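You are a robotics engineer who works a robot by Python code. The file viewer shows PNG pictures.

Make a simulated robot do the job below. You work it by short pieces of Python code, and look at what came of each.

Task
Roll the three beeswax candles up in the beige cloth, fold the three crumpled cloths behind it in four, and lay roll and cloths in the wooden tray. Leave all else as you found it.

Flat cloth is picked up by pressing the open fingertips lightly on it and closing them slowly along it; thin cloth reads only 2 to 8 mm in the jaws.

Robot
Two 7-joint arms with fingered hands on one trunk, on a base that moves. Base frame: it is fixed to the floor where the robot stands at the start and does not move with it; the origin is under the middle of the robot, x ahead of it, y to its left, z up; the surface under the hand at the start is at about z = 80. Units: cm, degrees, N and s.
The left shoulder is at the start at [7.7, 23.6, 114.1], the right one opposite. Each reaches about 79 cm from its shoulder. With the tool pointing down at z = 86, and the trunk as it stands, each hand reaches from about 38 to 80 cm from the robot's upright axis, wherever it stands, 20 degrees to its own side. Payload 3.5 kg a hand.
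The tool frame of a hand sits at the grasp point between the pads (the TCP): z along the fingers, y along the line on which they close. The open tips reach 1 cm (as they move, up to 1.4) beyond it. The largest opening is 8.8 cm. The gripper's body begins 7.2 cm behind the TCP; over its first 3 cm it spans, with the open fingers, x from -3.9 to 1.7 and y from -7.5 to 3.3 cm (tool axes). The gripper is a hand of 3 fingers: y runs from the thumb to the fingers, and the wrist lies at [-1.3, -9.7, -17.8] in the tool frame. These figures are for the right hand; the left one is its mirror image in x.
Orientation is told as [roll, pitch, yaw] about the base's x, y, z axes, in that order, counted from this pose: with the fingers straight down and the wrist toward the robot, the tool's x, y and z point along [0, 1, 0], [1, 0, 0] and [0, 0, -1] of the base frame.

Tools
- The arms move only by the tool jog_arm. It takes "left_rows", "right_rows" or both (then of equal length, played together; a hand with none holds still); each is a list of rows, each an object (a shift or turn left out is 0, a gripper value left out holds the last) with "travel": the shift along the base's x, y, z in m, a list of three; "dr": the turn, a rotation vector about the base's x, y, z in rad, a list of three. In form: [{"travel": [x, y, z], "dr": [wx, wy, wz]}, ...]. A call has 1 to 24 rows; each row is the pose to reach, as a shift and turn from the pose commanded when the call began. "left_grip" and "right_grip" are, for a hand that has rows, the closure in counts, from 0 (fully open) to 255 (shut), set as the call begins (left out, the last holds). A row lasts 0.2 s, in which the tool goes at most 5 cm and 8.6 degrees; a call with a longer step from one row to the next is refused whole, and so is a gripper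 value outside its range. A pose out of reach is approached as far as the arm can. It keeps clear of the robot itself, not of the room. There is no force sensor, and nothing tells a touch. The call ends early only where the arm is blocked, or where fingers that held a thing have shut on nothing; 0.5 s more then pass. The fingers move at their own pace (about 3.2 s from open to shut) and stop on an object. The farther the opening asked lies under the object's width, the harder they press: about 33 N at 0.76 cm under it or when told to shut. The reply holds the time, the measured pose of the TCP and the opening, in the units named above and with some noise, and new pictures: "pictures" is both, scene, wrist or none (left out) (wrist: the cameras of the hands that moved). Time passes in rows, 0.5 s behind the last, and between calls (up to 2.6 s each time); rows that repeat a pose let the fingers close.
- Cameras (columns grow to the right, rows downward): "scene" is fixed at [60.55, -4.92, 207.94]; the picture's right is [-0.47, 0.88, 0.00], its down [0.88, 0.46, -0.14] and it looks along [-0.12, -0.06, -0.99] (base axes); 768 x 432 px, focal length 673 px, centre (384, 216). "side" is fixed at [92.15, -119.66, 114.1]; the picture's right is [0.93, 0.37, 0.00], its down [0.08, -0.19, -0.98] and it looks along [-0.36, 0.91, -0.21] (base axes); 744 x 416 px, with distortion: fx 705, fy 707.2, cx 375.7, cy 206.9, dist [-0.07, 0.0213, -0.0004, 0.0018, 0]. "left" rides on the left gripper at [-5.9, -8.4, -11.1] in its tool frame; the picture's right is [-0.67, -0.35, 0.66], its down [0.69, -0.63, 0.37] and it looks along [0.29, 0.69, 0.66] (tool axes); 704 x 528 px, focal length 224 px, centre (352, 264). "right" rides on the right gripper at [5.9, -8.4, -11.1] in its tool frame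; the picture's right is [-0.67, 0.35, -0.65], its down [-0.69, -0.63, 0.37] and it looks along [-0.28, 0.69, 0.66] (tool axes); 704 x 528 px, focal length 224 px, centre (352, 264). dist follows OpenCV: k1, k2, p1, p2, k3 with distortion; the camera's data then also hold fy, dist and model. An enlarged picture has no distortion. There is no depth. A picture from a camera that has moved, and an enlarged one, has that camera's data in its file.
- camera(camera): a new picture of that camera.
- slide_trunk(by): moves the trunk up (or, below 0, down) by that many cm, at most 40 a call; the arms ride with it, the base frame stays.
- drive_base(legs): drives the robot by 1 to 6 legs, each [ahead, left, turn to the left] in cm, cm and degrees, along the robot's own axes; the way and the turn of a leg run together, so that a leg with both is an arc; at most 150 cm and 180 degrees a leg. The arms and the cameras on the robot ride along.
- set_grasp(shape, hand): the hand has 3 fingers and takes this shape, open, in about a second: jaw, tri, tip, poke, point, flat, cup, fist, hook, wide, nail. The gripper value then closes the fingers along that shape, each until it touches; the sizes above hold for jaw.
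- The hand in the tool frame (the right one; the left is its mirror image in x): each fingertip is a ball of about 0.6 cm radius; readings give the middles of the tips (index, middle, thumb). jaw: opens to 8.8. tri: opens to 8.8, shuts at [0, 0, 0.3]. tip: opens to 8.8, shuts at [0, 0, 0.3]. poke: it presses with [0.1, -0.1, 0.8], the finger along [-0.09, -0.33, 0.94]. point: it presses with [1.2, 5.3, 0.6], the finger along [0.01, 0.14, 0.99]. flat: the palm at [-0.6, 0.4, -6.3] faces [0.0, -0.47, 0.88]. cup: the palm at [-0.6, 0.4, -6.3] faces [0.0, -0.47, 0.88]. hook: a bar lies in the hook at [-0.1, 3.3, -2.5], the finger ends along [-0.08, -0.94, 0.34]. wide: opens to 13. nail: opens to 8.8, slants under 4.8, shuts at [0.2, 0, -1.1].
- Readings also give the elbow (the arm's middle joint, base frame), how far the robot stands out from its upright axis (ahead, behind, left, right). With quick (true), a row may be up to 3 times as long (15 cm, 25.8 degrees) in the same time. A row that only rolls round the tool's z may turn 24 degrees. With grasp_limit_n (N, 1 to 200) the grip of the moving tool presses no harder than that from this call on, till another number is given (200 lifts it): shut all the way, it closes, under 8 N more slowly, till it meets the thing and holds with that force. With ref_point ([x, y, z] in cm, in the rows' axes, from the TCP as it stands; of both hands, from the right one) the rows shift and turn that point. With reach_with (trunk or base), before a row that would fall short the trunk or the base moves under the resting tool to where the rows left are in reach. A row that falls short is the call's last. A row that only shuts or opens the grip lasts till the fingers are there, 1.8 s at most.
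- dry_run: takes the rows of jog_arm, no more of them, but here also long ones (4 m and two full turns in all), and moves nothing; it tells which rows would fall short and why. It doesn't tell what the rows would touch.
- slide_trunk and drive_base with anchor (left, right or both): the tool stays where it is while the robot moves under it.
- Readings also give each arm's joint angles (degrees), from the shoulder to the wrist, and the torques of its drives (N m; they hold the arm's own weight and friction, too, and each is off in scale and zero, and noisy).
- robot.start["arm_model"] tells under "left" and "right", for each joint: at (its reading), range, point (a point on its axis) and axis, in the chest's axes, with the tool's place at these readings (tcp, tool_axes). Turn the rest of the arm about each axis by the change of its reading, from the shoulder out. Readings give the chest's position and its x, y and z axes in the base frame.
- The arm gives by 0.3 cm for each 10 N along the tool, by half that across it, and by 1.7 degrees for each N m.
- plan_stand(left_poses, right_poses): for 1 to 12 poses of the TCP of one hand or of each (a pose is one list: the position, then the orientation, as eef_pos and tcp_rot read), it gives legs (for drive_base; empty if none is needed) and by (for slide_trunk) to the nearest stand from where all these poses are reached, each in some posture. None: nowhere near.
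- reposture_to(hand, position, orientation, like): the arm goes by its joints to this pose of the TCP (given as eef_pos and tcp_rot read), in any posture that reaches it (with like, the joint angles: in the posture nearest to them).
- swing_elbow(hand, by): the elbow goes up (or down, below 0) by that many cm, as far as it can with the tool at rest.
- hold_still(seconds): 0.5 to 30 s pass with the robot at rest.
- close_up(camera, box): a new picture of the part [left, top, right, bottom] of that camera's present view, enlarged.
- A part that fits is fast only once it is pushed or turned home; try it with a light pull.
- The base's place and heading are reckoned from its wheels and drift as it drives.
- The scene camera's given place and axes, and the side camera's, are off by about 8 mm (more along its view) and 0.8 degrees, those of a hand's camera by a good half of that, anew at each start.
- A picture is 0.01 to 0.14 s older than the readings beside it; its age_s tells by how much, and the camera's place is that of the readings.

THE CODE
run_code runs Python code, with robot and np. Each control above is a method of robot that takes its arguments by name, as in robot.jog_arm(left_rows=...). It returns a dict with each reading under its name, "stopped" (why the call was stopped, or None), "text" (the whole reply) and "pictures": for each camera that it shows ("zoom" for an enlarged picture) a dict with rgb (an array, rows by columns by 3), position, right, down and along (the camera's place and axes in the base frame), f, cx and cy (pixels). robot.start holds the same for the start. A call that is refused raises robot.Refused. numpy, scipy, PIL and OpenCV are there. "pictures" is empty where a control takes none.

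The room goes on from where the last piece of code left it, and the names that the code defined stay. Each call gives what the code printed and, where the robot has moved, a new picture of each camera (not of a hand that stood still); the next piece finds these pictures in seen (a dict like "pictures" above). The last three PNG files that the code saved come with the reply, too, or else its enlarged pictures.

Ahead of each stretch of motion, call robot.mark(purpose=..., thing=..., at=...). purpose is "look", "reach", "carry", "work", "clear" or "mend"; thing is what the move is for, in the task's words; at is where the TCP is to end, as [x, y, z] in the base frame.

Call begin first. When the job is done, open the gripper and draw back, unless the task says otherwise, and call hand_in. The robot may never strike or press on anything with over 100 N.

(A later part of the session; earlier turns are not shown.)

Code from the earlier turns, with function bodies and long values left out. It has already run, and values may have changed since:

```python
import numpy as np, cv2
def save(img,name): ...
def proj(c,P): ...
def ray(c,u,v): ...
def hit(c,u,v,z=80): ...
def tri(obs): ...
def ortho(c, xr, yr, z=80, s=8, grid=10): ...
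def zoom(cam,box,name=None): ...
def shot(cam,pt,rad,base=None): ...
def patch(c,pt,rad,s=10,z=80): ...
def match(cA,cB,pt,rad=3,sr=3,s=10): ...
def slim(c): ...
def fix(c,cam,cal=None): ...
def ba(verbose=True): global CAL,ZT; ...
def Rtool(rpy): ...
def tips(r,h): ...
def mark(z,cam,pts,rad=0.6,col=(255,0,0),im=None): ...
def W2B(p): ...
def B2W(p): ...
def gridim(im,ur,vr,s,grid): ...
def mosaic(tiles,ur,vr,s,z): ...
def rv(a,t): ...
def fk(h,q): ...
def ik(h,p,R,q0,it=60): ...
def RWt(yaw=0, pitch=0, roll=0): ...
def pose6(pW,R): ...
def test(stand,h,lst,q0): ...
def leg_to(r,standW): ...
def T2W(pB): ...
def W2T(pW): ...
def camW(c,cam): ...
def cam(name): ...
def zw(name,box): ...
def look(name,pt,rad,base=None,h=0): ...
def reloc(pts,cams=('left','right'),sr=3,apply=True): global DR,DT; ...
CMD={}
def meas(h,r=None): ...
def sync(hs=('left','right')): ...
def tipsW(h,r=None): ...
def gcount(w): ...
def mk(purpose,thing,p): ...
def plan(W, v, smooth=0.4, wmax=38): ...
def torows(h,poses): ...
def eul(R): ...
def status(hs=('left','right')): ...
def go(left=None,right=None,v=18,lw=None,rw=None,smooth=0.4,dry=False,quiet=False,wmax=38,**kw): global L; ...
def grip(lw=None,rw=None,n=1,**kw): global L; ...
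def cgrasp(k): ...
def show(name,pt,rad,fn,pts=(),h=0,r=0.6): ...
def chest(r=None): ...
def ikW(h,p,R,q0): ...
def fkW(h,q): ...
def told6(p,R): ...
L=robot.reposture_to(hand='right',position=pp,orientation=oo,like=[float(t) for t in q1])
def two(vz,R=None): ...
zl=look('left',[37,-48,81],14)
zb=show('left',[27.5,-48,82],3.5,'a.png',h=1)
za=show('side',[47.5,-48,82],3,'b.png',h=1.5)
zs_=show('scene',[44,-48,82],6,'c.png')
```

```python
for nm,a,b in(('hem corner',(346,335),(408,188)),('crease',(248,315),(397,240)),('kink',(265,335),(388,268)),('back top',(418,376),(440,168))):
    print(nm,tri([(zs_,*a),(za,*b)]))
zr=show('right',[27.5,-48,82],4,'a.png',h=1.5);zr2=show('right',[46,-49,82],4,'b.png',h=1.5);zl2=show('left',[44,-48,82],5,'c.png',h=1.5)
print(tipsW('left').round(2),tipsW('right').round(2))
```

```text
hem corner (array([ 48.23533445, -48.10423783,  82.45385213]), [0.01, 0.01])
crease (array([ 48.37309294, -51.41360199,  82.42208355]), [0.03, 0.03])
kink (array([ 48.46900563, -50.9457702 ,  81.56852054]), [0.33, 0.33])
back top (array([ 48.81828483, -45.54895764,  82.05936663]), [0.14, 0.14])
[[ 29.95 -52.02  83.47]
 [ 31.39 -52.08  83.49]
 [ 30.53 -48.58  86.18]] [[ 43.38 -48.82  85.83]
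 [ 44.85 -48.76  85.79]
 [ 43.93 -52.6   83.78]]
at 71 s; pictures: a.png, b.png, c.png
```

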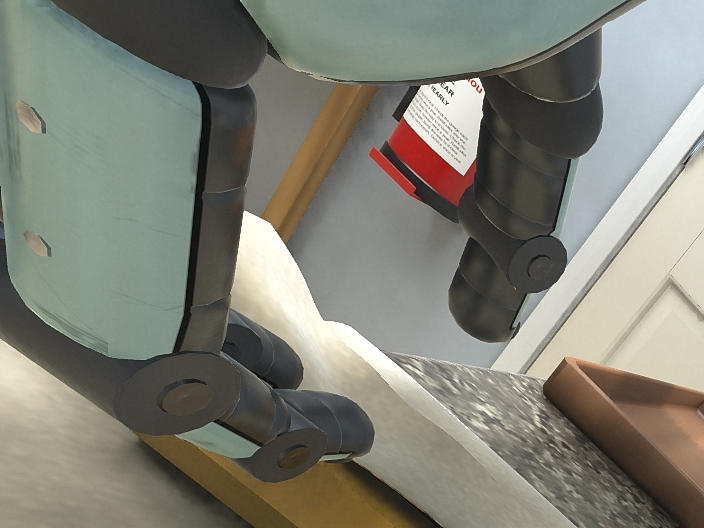

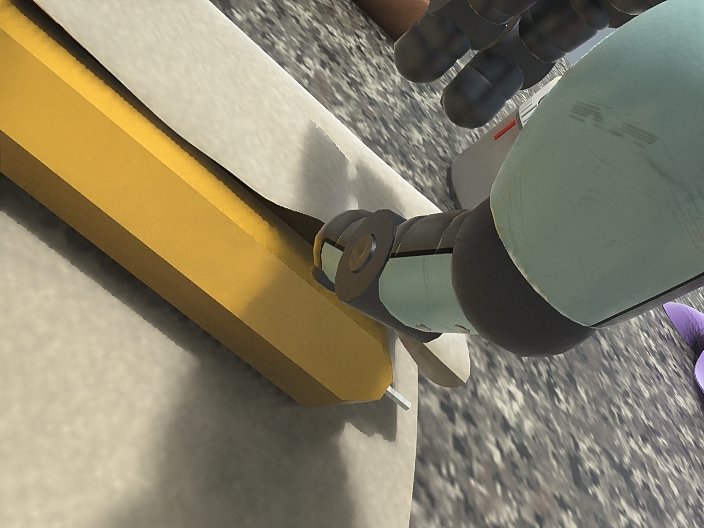

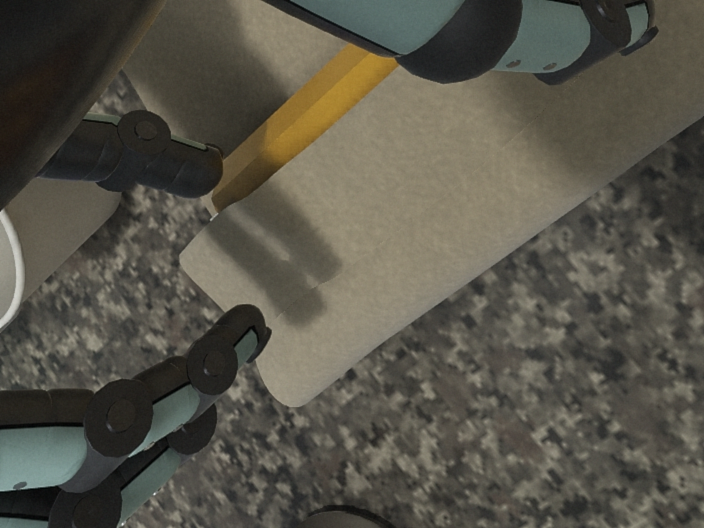

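```python
print('near corner',tri([(zb,393,232),(zr,250,212)]))
for nm,q in(('corner',(393,232)),('crease end',(261,126)),('edge pt',(374,249)),('edge2',(280,318)),('back',(492,354)),('B end',(158,156))):
    print(nm,[hit(zb,*q,z).round(2) for z in(81.5,82.5,83.3)])
print(zb['position'],zr['position'])
zr3=show('right',[27.0,-47.5,82.7],2,'a.png',h=1)
```

```text
near corner (array([ 25.85384678, -48.04611791,  83.68489398]), [0.27, 0.27])
corner [array([ 26.26, -47.55,  81.5 ]), array([ 26.17, -47.69,  82.5 ]), array([ 26.09, -47.8 ,  83.3 ])]
crease end [array([ 26.63, -50.83,  81.5 ]), array([ 26.52, -50.78,  82.5 ]), array([ 26.43, -50.75,  83.3 ])]
edge pt [array([ 26.75, -47.54,  81.5 ]), array([ 26.63, -47.68,  82.5 ]), array([ 26.54, -47.8 ,  83.3 ])]
edge2 [array([ 29.1 , -47.73,  81.5 ]), array([ 28.85, -47.86,  82.5 ]), array([ 28.65, -47.96,  83.3 ])]
back [array([ 26.56, -44.62,  81.5 ]), array([ 26.45, -44.92,  82.5 ]), array([ 26.37, -45.17,  83.3 ])]
B end [array([ 28.59, -51.87,  81.5 ]), array([ 28.37, -51.77,  82.5 ]), array([ 28.19, -51.69,  83.3 ])]
[ 24.6143842  -50.06281796  99.40921823] [ 38.29439628 -63.66420266  90.45677185]
at 71 s; pictures: a.png
```

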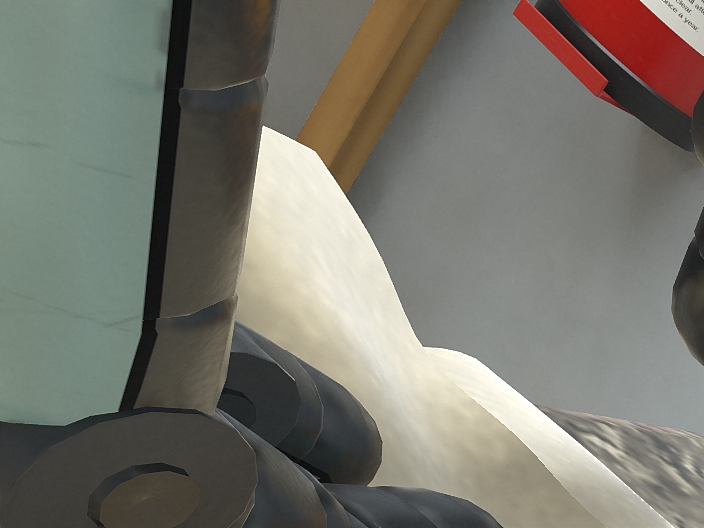

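```python
print(tri([(zb,393,232),(zr3,316,150)]))
sync()
def thumbTCP(pt,w,R): return np.array(pt,float)-R@np.array([0.03,-(w/2+.6),0.3])
Rl0=RWt(-90);Rr0=RWt(90)
mk('mend','beige cloth',thumbTCP([27.1,-46.3,82.2],6.4,Rl0))
pl=CMD['left'][0];pr=CMD['right'][0]
WL=[(pl+[-.5,0,2.2],RWt(-90,28)),(thumbTCP([27.1,-46.0,86],6.4,Rl0),Rl0),(thumbTCP([27.1,-46.2,83.5],6.4,Rl0),None),(thumbTCP([27.1,-46.3,82.2],6.4,Rl0),None)]
WR=[(pr+[0,-2,2],RWt(90,-22)),(np.array([43.5,-62,87]),Rr0),(np.array([43.5,-63.5,85.5]),None),(np.array([43.5,-63.8,85]),None)]
go(left=WL,right=WR,v=[8,12,6,3],lw=6.5,rw=3.0)
print(tipsW('left').round(2))
zr=show('right',[28,-48,82],5,'a.png',h=1.5);zb=show('left',[29,-48,82],5,'b.png',h=1.5);zs_=show('scene',[37,-48,81],13,'c.png')
```

```text
(array([ 25.96844924, -47.93853264,  83.70935165]), [0.12, 0.12])
t 74.0 12 rows
left at [ 27.04 -50.1   82.47] rpy [  0.2   0.2 -89.9] err [-0.03 -0.   -0.03] 0.3 w 6.4 q [44, 23, -48, 115, 82, -93, 12]
right at [ 43.54 -63.75  84.92] rpy [-0.1  0.2 90. ] err [ 0.04  0.05 -0.08] 0.2 w 3.02 q [49, 44, -29, 87, 117, -98, -27]
[[ 26.58 -53.88  82.02]
 [ 28.   -53.98  82.1 ]
 [ 26.99 -46.2   82.24]]
at 74 s; pictures: scene, right, left, side, a.png, b.png, c.png
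```

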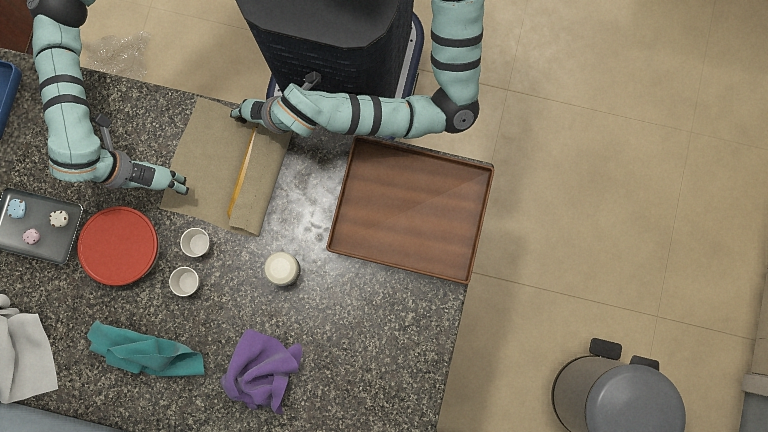

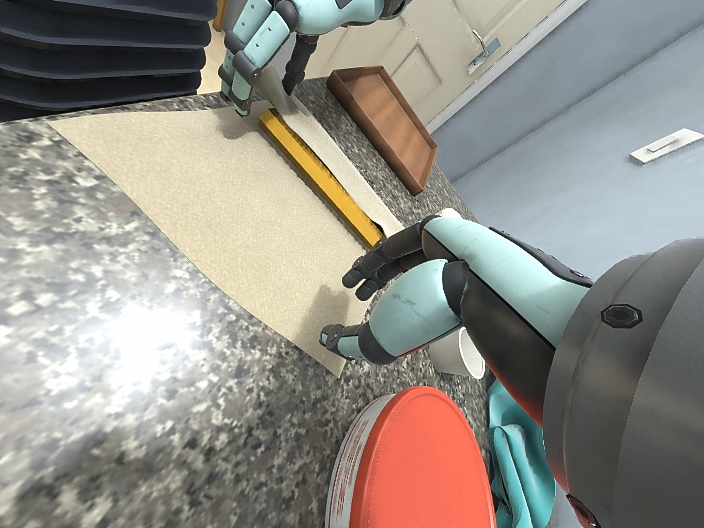

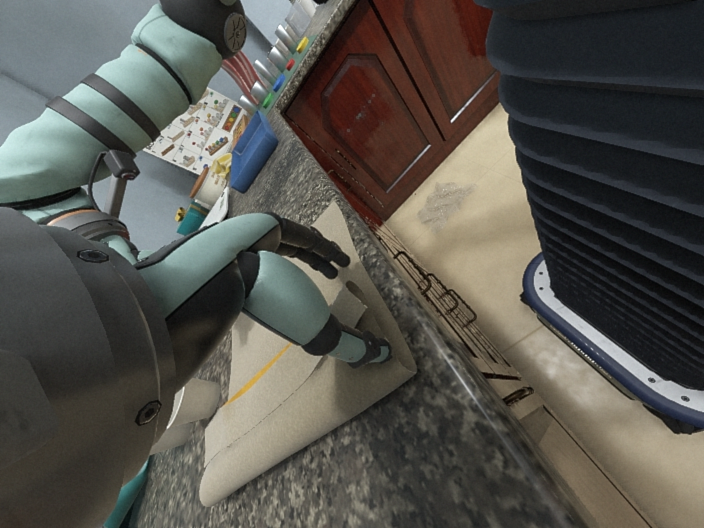

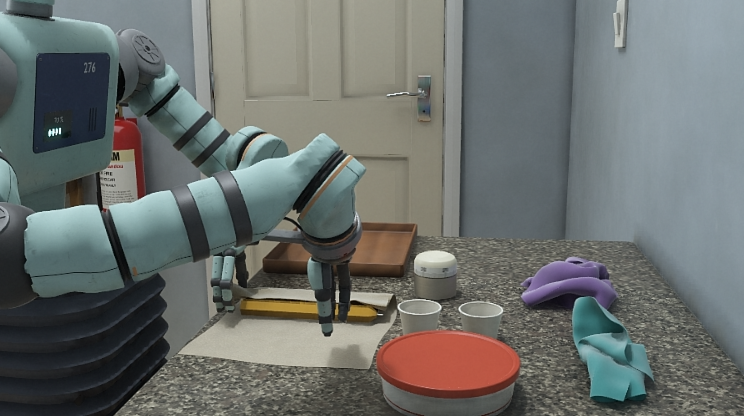

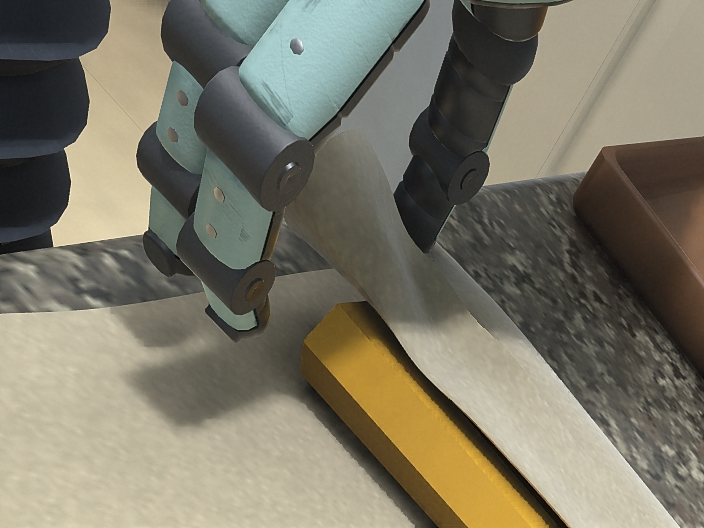

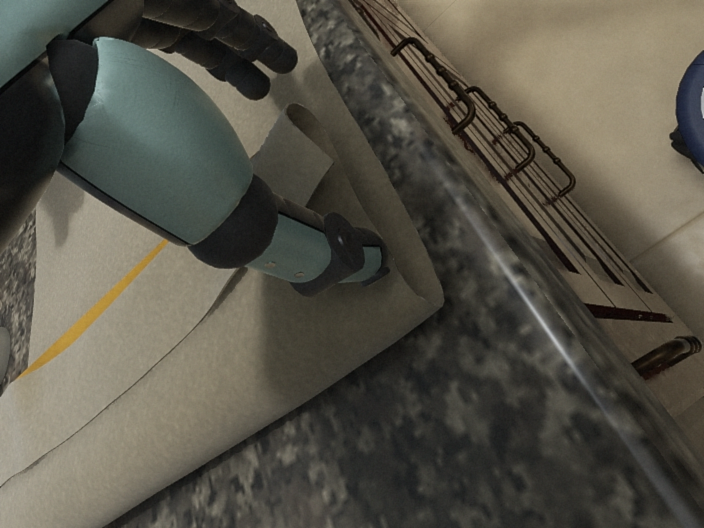

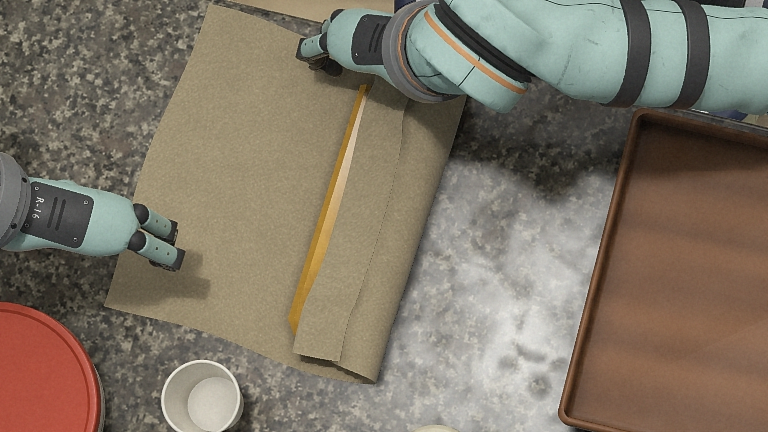

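```python
pts=[([27.4,-48.2,82.5],-12),([28.4,-49.3,83.7],-20),([31,-50.6,84.3],-20)]
WL=[(thumbTCP(p,6.4,RWt(-90,a)),RWt(-90,a)) for p,a in pts]
mk('mend','beige cloth',WL[-1][0])
go(left=WL,v=3.5)
zr=show('right',[35,-49,82],10,'a.png',h=2);zb=show('left',[34,-49,82],9,'b.png',h=1.5);zs_=show('scene',[37,-48,81],13,'c.png')
```

```text
t 76.9 13 rows
left at [ 30.99 -54.06  85.9 ] rpy [ -0.2 -19.5 -90. ] err [0.02 0.01 0.02] 0.5 w 6.4 q [40, 18, -38, 107, 87, -77, -8]
at 77 s; pictures: scene, left, side, a.png, b.png, c.png
```

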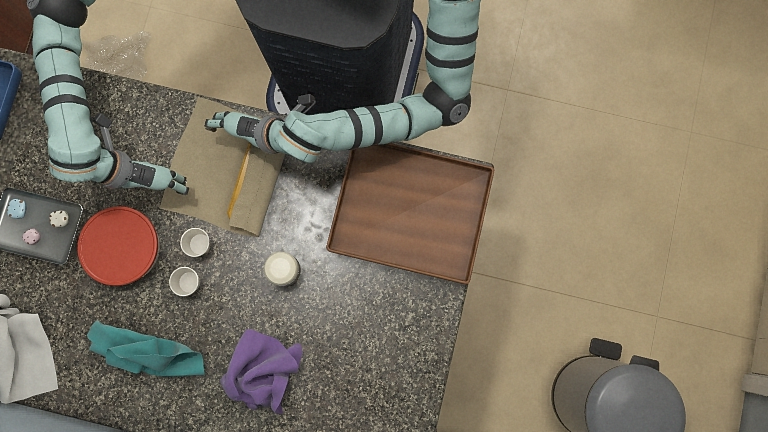

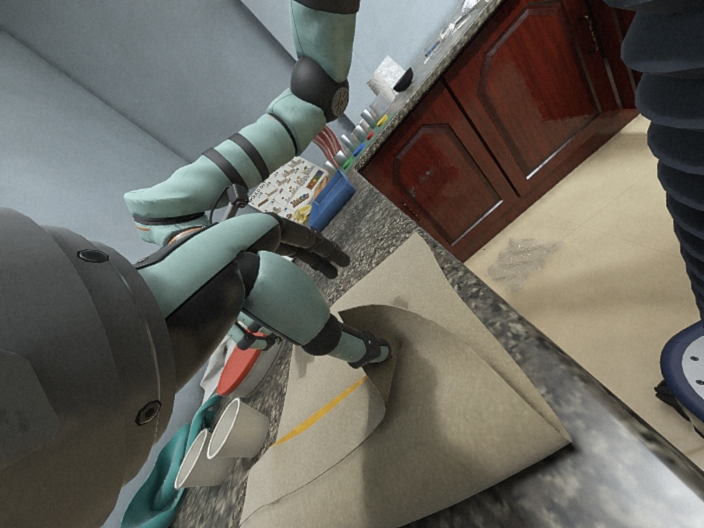

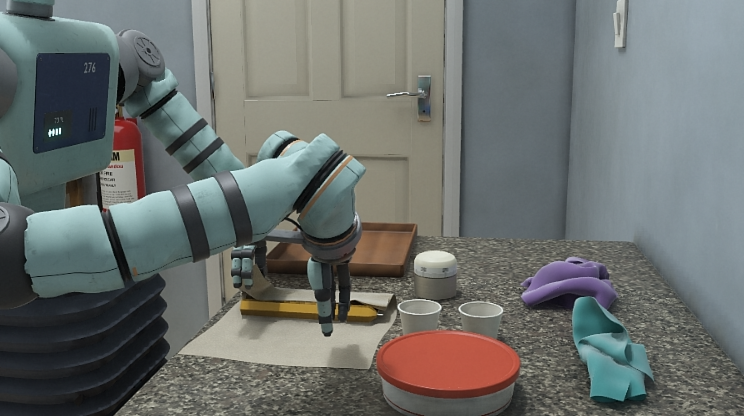

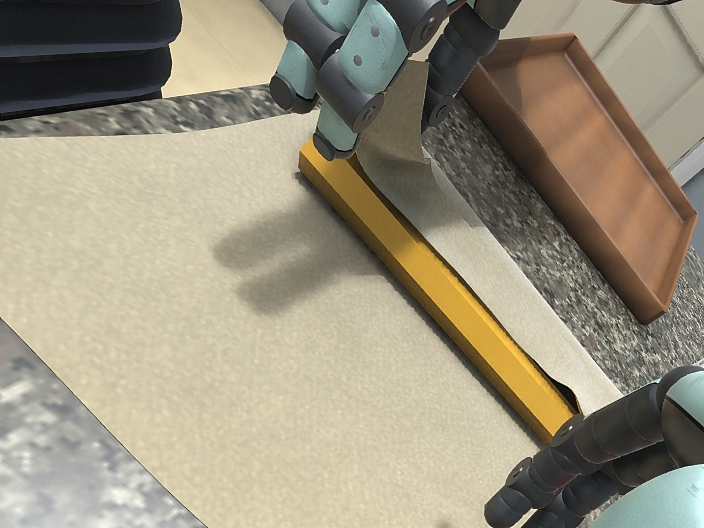

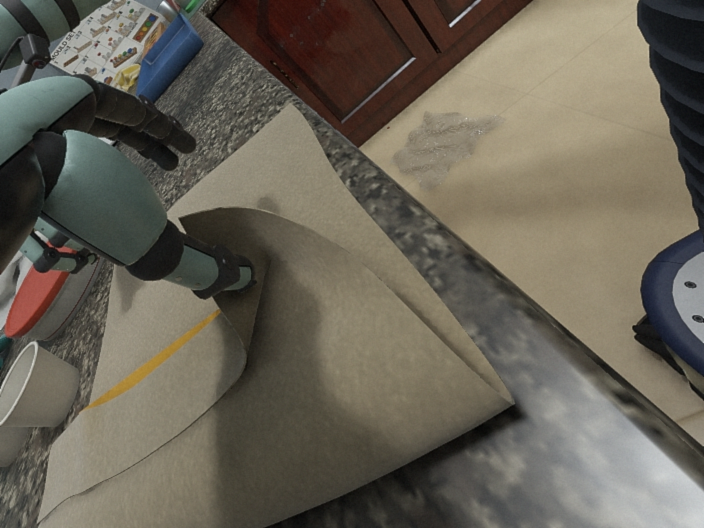

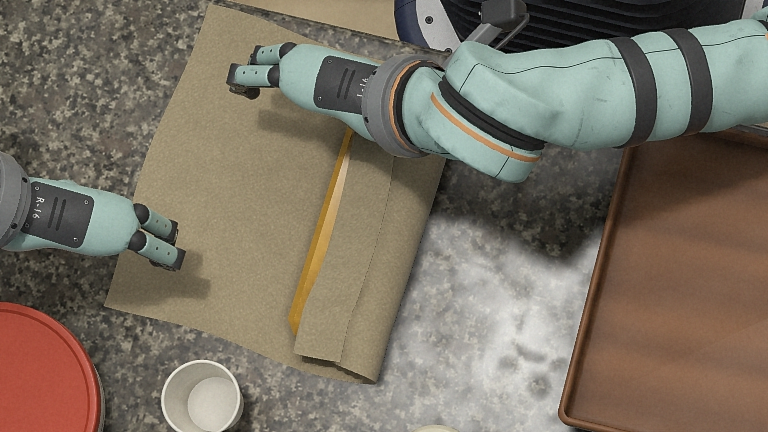

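```python
pts=[([32.5,-52.6,83.8],-15,10),([35,-52.3,83.5],-12,20),([39,-52.0,83.4],-12,20)]
WL=[(thumbTCP(p,6.4,RWt(-90,a,b)),RWt(-90,a,b)) for p,a,b in pts]
print(WL[-1][0])
mk('mend','beige cloth',WL[-1][0])
go(left=WL,v=4)
zr=show('right',[37,-49,82],10,'a.png',h=2);zb=show('left',[37,-49,82],9,'b.png',h=1.5);zs_=show('scene',[37,-48,81],13,'c.png')
```

```text
[ 38.86920318 -55.66048226  84.45577546]
t 80.0 14 rows
left at [ 38.92 -55.69  84.49] rpy [ 19.9 -11.9 -89.7] err [ 0.06 -0.03  0.03] 0.3 w 6.4 q [45, 14, -40, 99, 65, -72, -14]
at 80 s; pictures: scene, left, side, a.png, b.png, c.png
```

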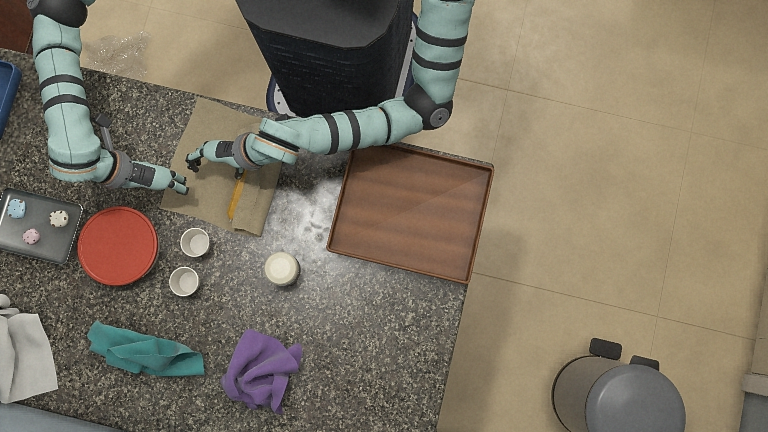

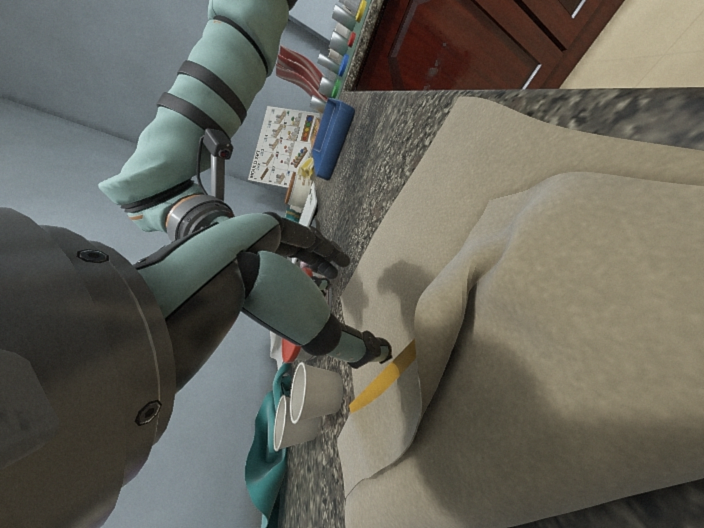

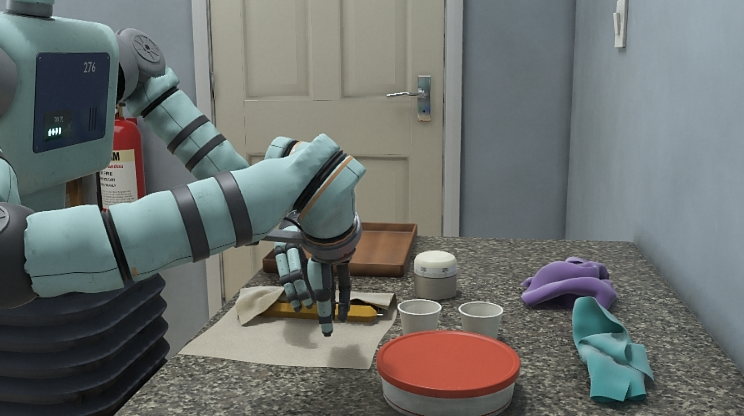

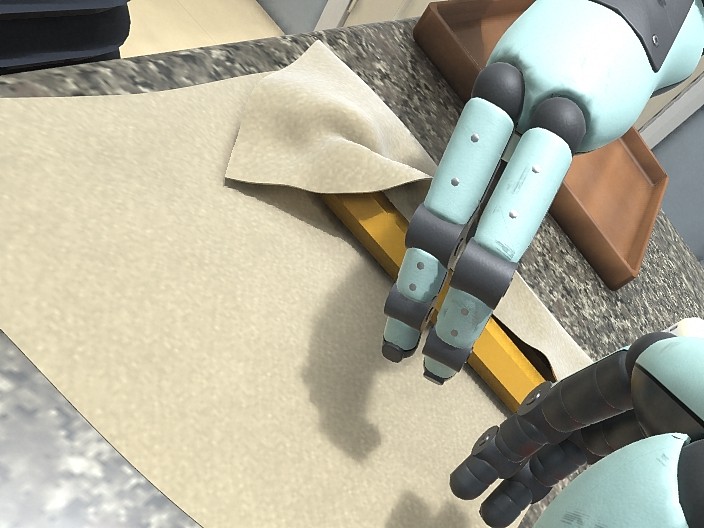

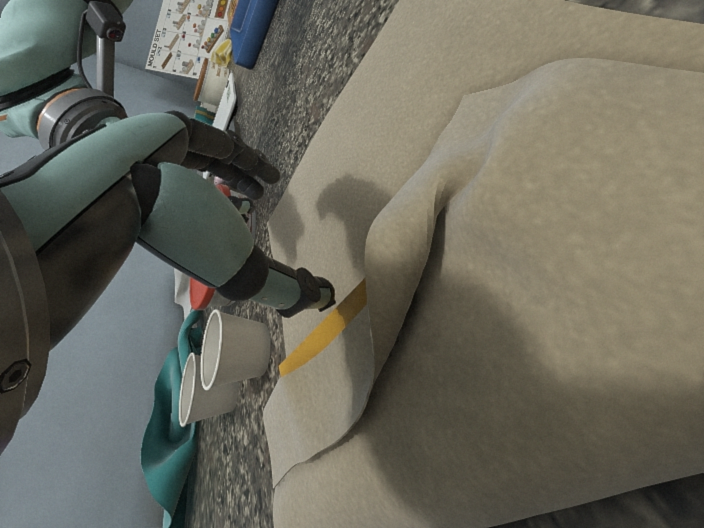

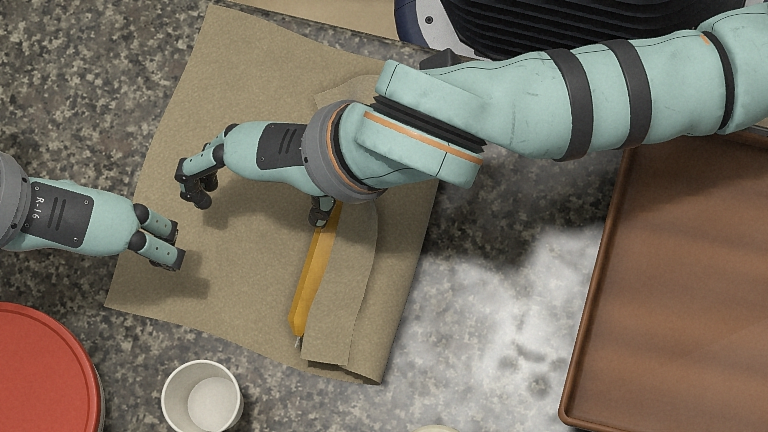

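```python
def curve(cA,ptsA,cB,polyB):
    polyB=np.array(polyB,float);t=np.linspace(0,len(polyB)-1,200);PB=np.stack([np.interp(t,np.arange(len(polyB)),polyB[:,k]) for k in(0,1)],1)
    for a in ptsA:
        best=min((tri([(cA,*a),(cB,*b)]) for b in PB),key=lambda r:r[1][0]);print(a,best[0].round(2),best[1])
curve(zb,[(370,330),(372,385),(360,420),(340,440),(290,467)],zs_,[(372,205),(377,220),(377,245),(365,290),(355,330),(350,362)])
save(gridim(ortho(zs_,(24,52),(-68,-38),z=82.6,s=25,grid=0),(24,52),(-68,-38),25,2),'a.png')
```

```text
(370, 330) [ 37.03 -48.83  83.44] [0.26, 0.26]
(372, 385) [ 38.23 -47.97  83.1 ] [0.0, 0.0]
(360, 420) [ 41.68 -47.96  81.27] [0.0, 0.0]
(340, 440) [ 45.69 -48.23  79.7 ] [0.0, 0.0]
(290, 467) [ 46.21 -47.61  82.38] [0.0, 0.0]
at 80 s; pictures: a.png
```

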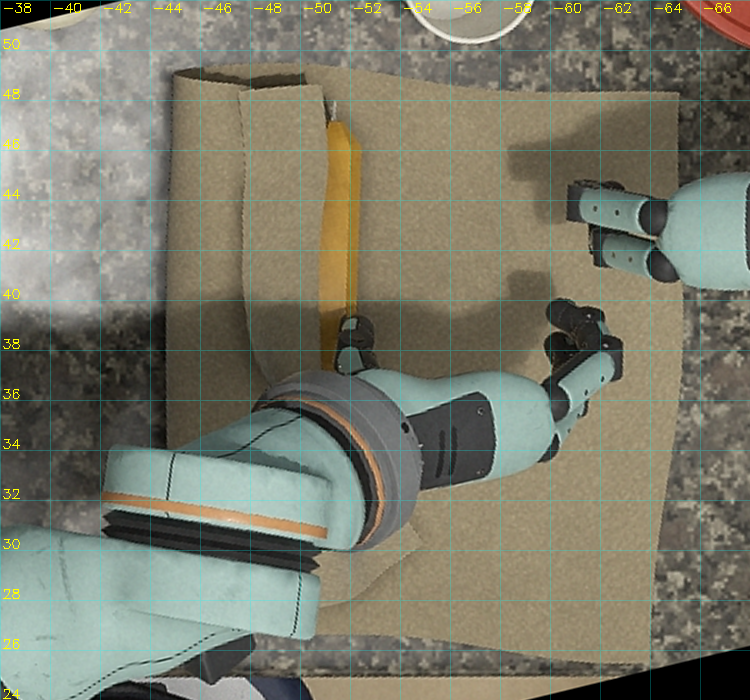

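```python
w=4.6
pts=[([37.8,-51,85.5],-15,22),([34,-48,85],-20,25),([33.8,-47.8,83.15],-20,25),([36.2,-49.6,83.15],-22,25),([39,-50.5,83.7],-22,25),([43,-50.9,83.7],-22,25)]
WL=[(thumbTCP(p,w,RWt(-90,a,b)),RWt(-90,a,b)) for p,a,b in pts]
pr=CMD['right'][0]
WR=[(pr+[0,-1*min(i+1,5),0],None) for i in range(6)]
mk('mend','beige cloth',WL[-1][0])
go(left=WL,right=WR,v=[9,9,5,4,4,4],lw=4.7)
zr=show('right',[39,-49,82],10,'a.png',h=2);zb=show('left',[41,-49,82],8,'b.png',h=1.5);zs_=show('scene',[37,-48,81],13,'c.png')
```

```text
t 84.7 21 rows
left at [ 42.89 -53.48  85.02] rpy [ 24.9 -21.7 -89.7] err [ 0.05  0.02 -0.01] 0.4 w 4.6 q [42, 17, -36, 96, 69, -56, -31]
right at [ 43.53 -68.75  84.97] rpy [-0.1  0.2 90. ] err [ 0.03  0.05 -0.03] 0.2 w 3.02 q [46, 49, -26, 84, 122, -101, -32]
at 85 s; pictures: scene, right, left, side, a.png, b.png, c.png
```

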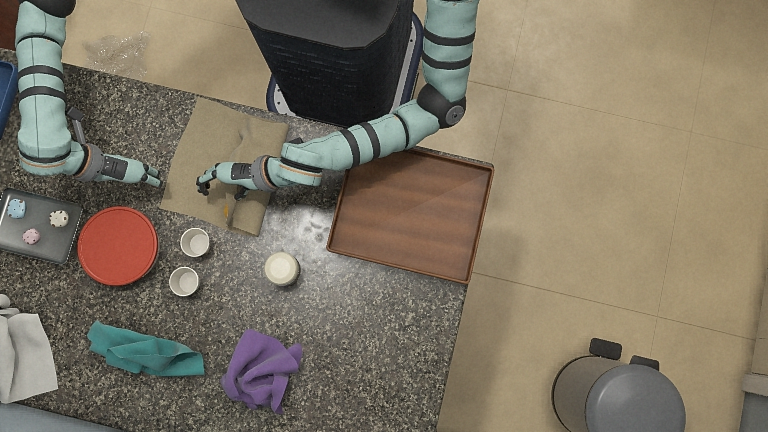

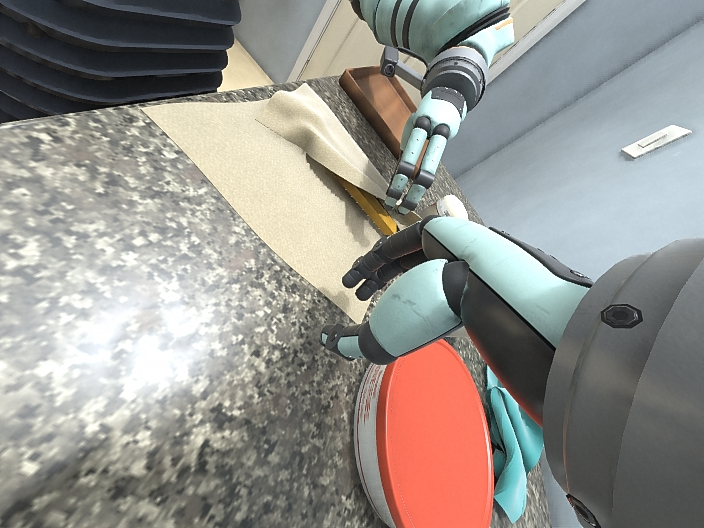

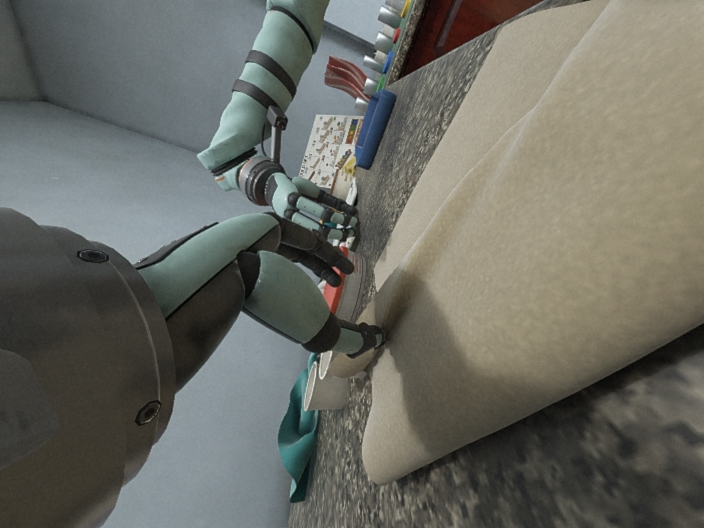

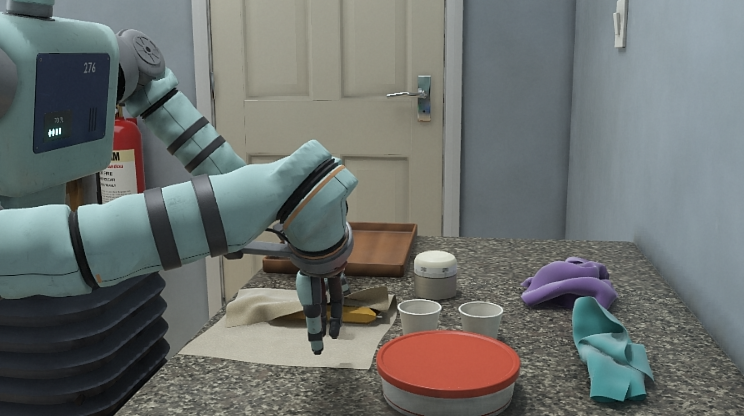

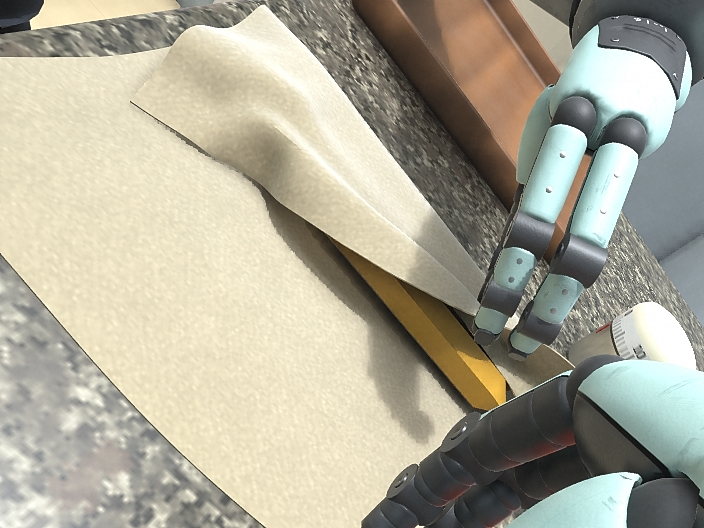

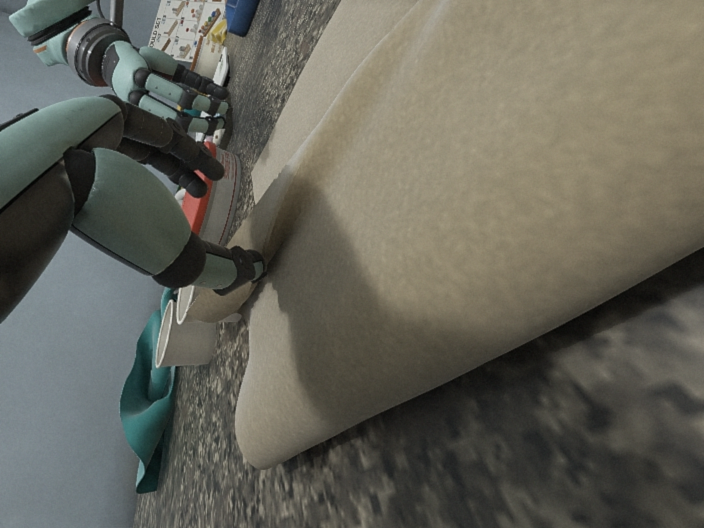

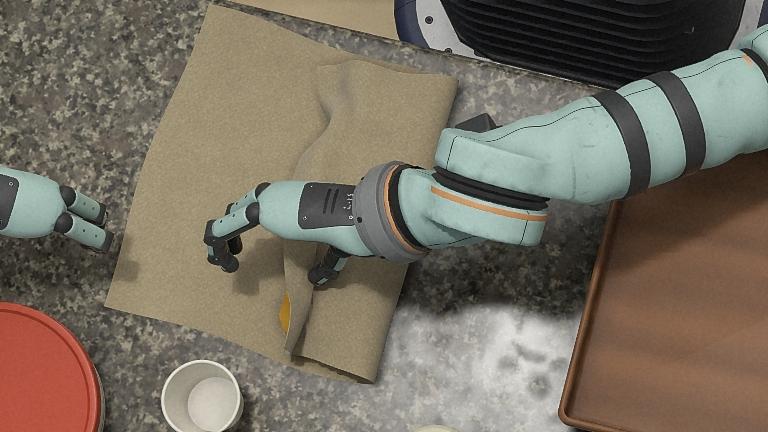

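```python
pts=[([45.3,-51.4,83.5],-22,22),([46,-53.6,83.3],-20,15),([46,-55,82.6],-18,10),([45,-55.8,85],-12,5),([38,-57.5,87],0,0)]
WL=[(thumbTCP(p,w,RWt(-90,a,b)),RWt(-90,a,b)) for p,a,b in pts]
WL[-1]=(np.array([36,-57,87.5]),RWt(-90))
WL.append((np.array([30.5,-61,86]),None))
mk('mend','beige cloth',WL[-1][0])
go(left=WL,v=[4,4,4,8,12,10])
zr=show('right',[37,-50,82],11,'a.png',h=2);zb=show('left',[37,-52,82],11,'b.png',h=1.5);zs_=show('scene',[37,-52,81],13,'c.png')
```

```text
t 88.9 19 rows
left at [ 30.53 -60.97  85.96] rpy [  0.1   0.4 -89.8] err [ 0.03  0.03 -0.04] 0.5 w 4.6 q [66, 12, -58, 94, 84, -81, 16]
at 89 s; pictures: scene, left, side, a.png, b.png, c.png
```

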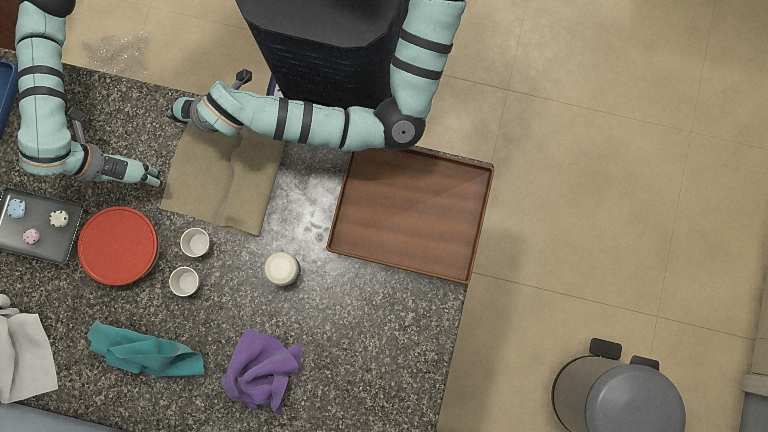

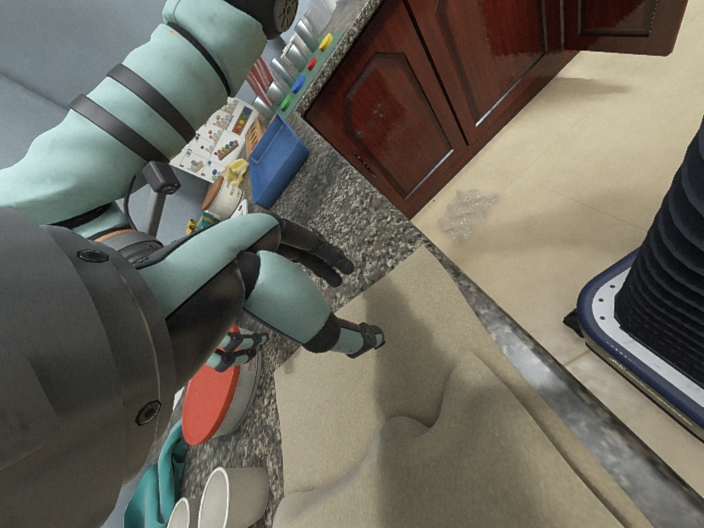

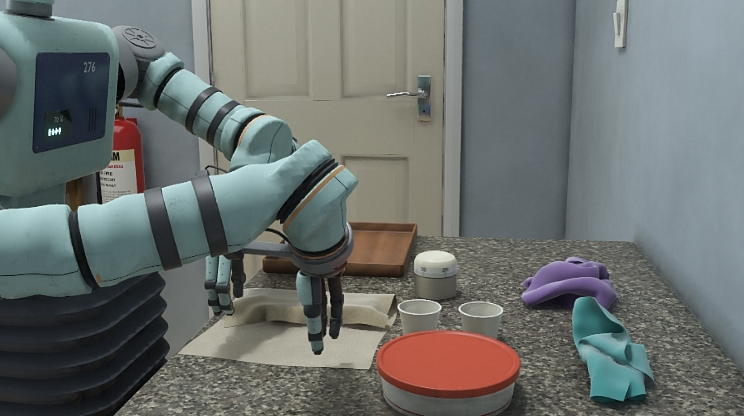

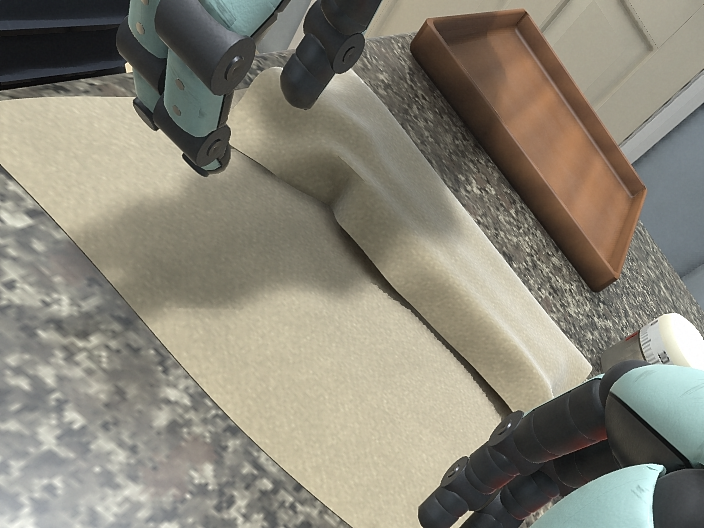

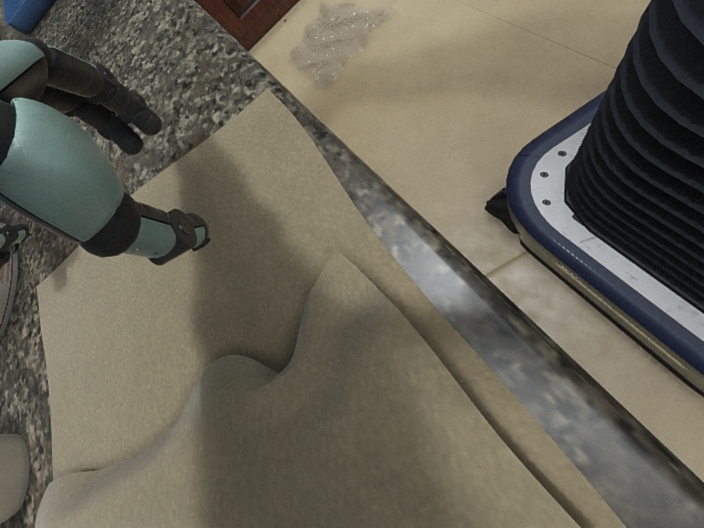

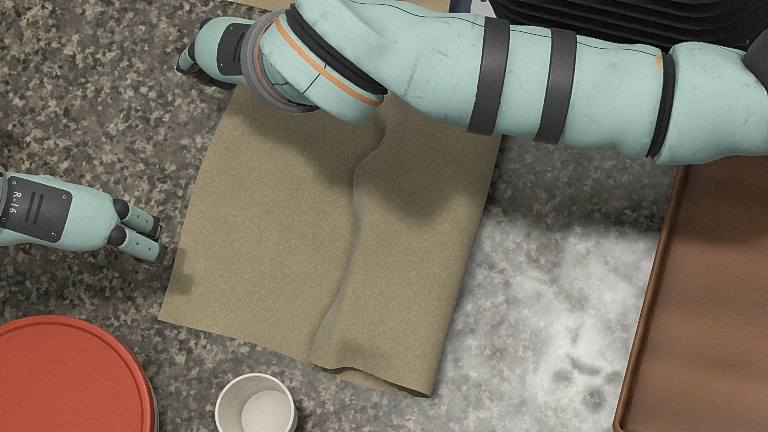

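```python
zl=look('left',[33,-60,80],9);zr=look('right',[38,-62,80],11)
a=gridim(ortho(zs_,(24,52),(-70,-42),z=80.15,s=22,grid=0),(24,52),(-70,-42),22,2)
b=gridim(ortho(zr,(24,52),(-70,-42),z=80.15,s=22,grid=0),(24,52),(-70,-42),22,2)
save(np.hstack([a,b]),'a.png')
```

```text
at 89 s; pictures: a.png
```

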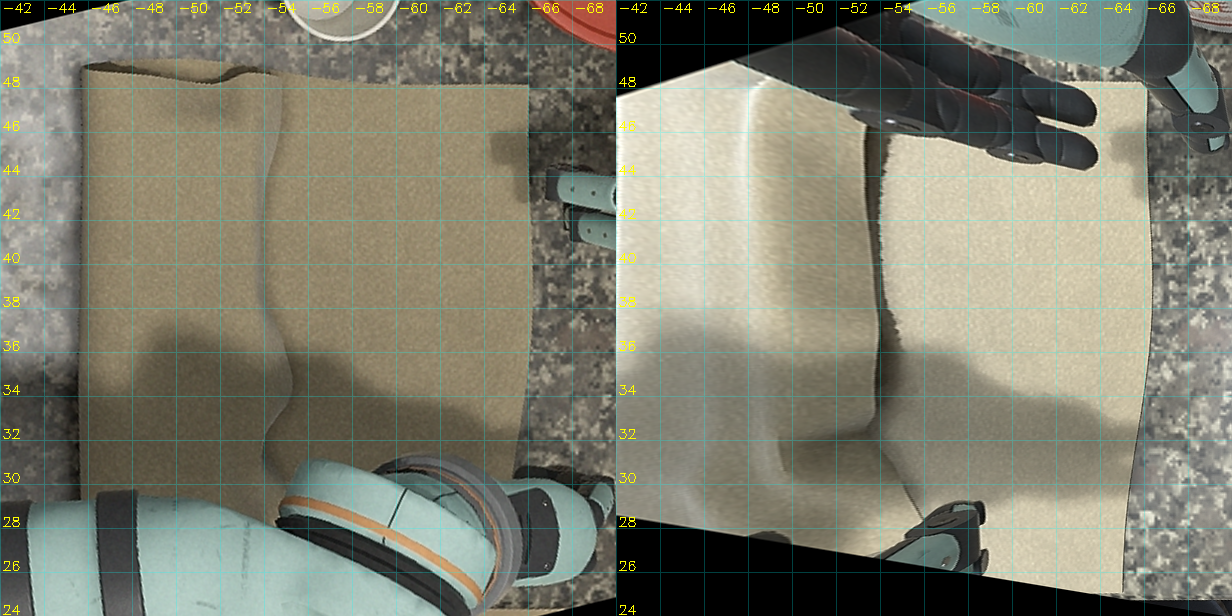

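```python
sync()
PLh=np.array([30.3,-64.2,80.86]);PRh=np.array([43.5,-64.9,80.82])
mk('reach','beige cloth',PLh)
go(left=[(PLh+[0,0,2.5],None),(PLh+[0,0,.6],None),(PLh,None)],right=[(PRh+[0,0,2.5],None),(PRh+[0,0,.6],None),(PRh,None)],v=[7,5,2],lw=2.5,rw=2.5)
print(tipsW('left').round(2),tipsW('right').round(2))
mk('work','beige cloth',PLh+[0,1.1,0])
sh=np.array([0,1.1,0])
go(left=[(PLh+sh,None),(None,None)],right=[(PRh+sh,None),(None,None)],v=[('t',1.1),('t',.5)],lw=0,rw=0,grasp_limit_n=12,smooth=0.2)
print(tipsW('left').round(2),tipsW('right').round(2))
zb=show('left',[31,-63,81],5,'a.png',h=1);zc=show('right',[37,-63,81],8,'b.png',h=1);zd=show('left',[44,-64,81],4,'c.png',h=1)
```

```text
t 91.2 9 rows
left at [ 30.3  -64.28  81.03] rpy [  0.1   0.3 -89.8] err [-0.   -0.08  0.17] 0.1 w 2.4 q [64, 5, -61, 83, 78, -74, 9]
right at [ 43.47 -64.88  81.  ] rpy [-0.2  0.  90. ] err [-0.03  0.02  0.18] 0.2 w 2.6 q [45, 42, -29, 83, 114, -96, -34]
[[ 29.75 -66.14  80.68]
 [ 31.19 -66.03  80.73]
 [ 30.27 -62.35  80.75]] [[ 43.01 -63.11  80.65]
 [ 44.37 -63.1   80.64]
 [ 43.46 -66.74  80.84]]
t 93.4 9 rows
left at [ 30.25 -63.11  81.01] rpy [  0.1   0.3 -89.8] err [-0.05 -0.01  0.15] 0.1 w 0.0 q [63, 7, -61, 86, 78, -74, 10]
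right at [ 43.44 -63.78  81.08] rpy [-0.2  0.1 90. ] err [-0.06  0.02  0.26] 0.1 w 0.0 q [46, 42, -29, 83, 113, -95, -32]
[[ 29.88 -63.1   80.77]
 [ 31.12 -63.15  80.66]
 [ 30.39 -63.09  80.85]] [[ 42.84 -63.94  80.86]
 [ 44.64 -63.82  80.73]
 [ 43.46 -64.3   80.67]]
at 94 s; pictures: scene, right, left, side, a.png, b.png, c.png
```

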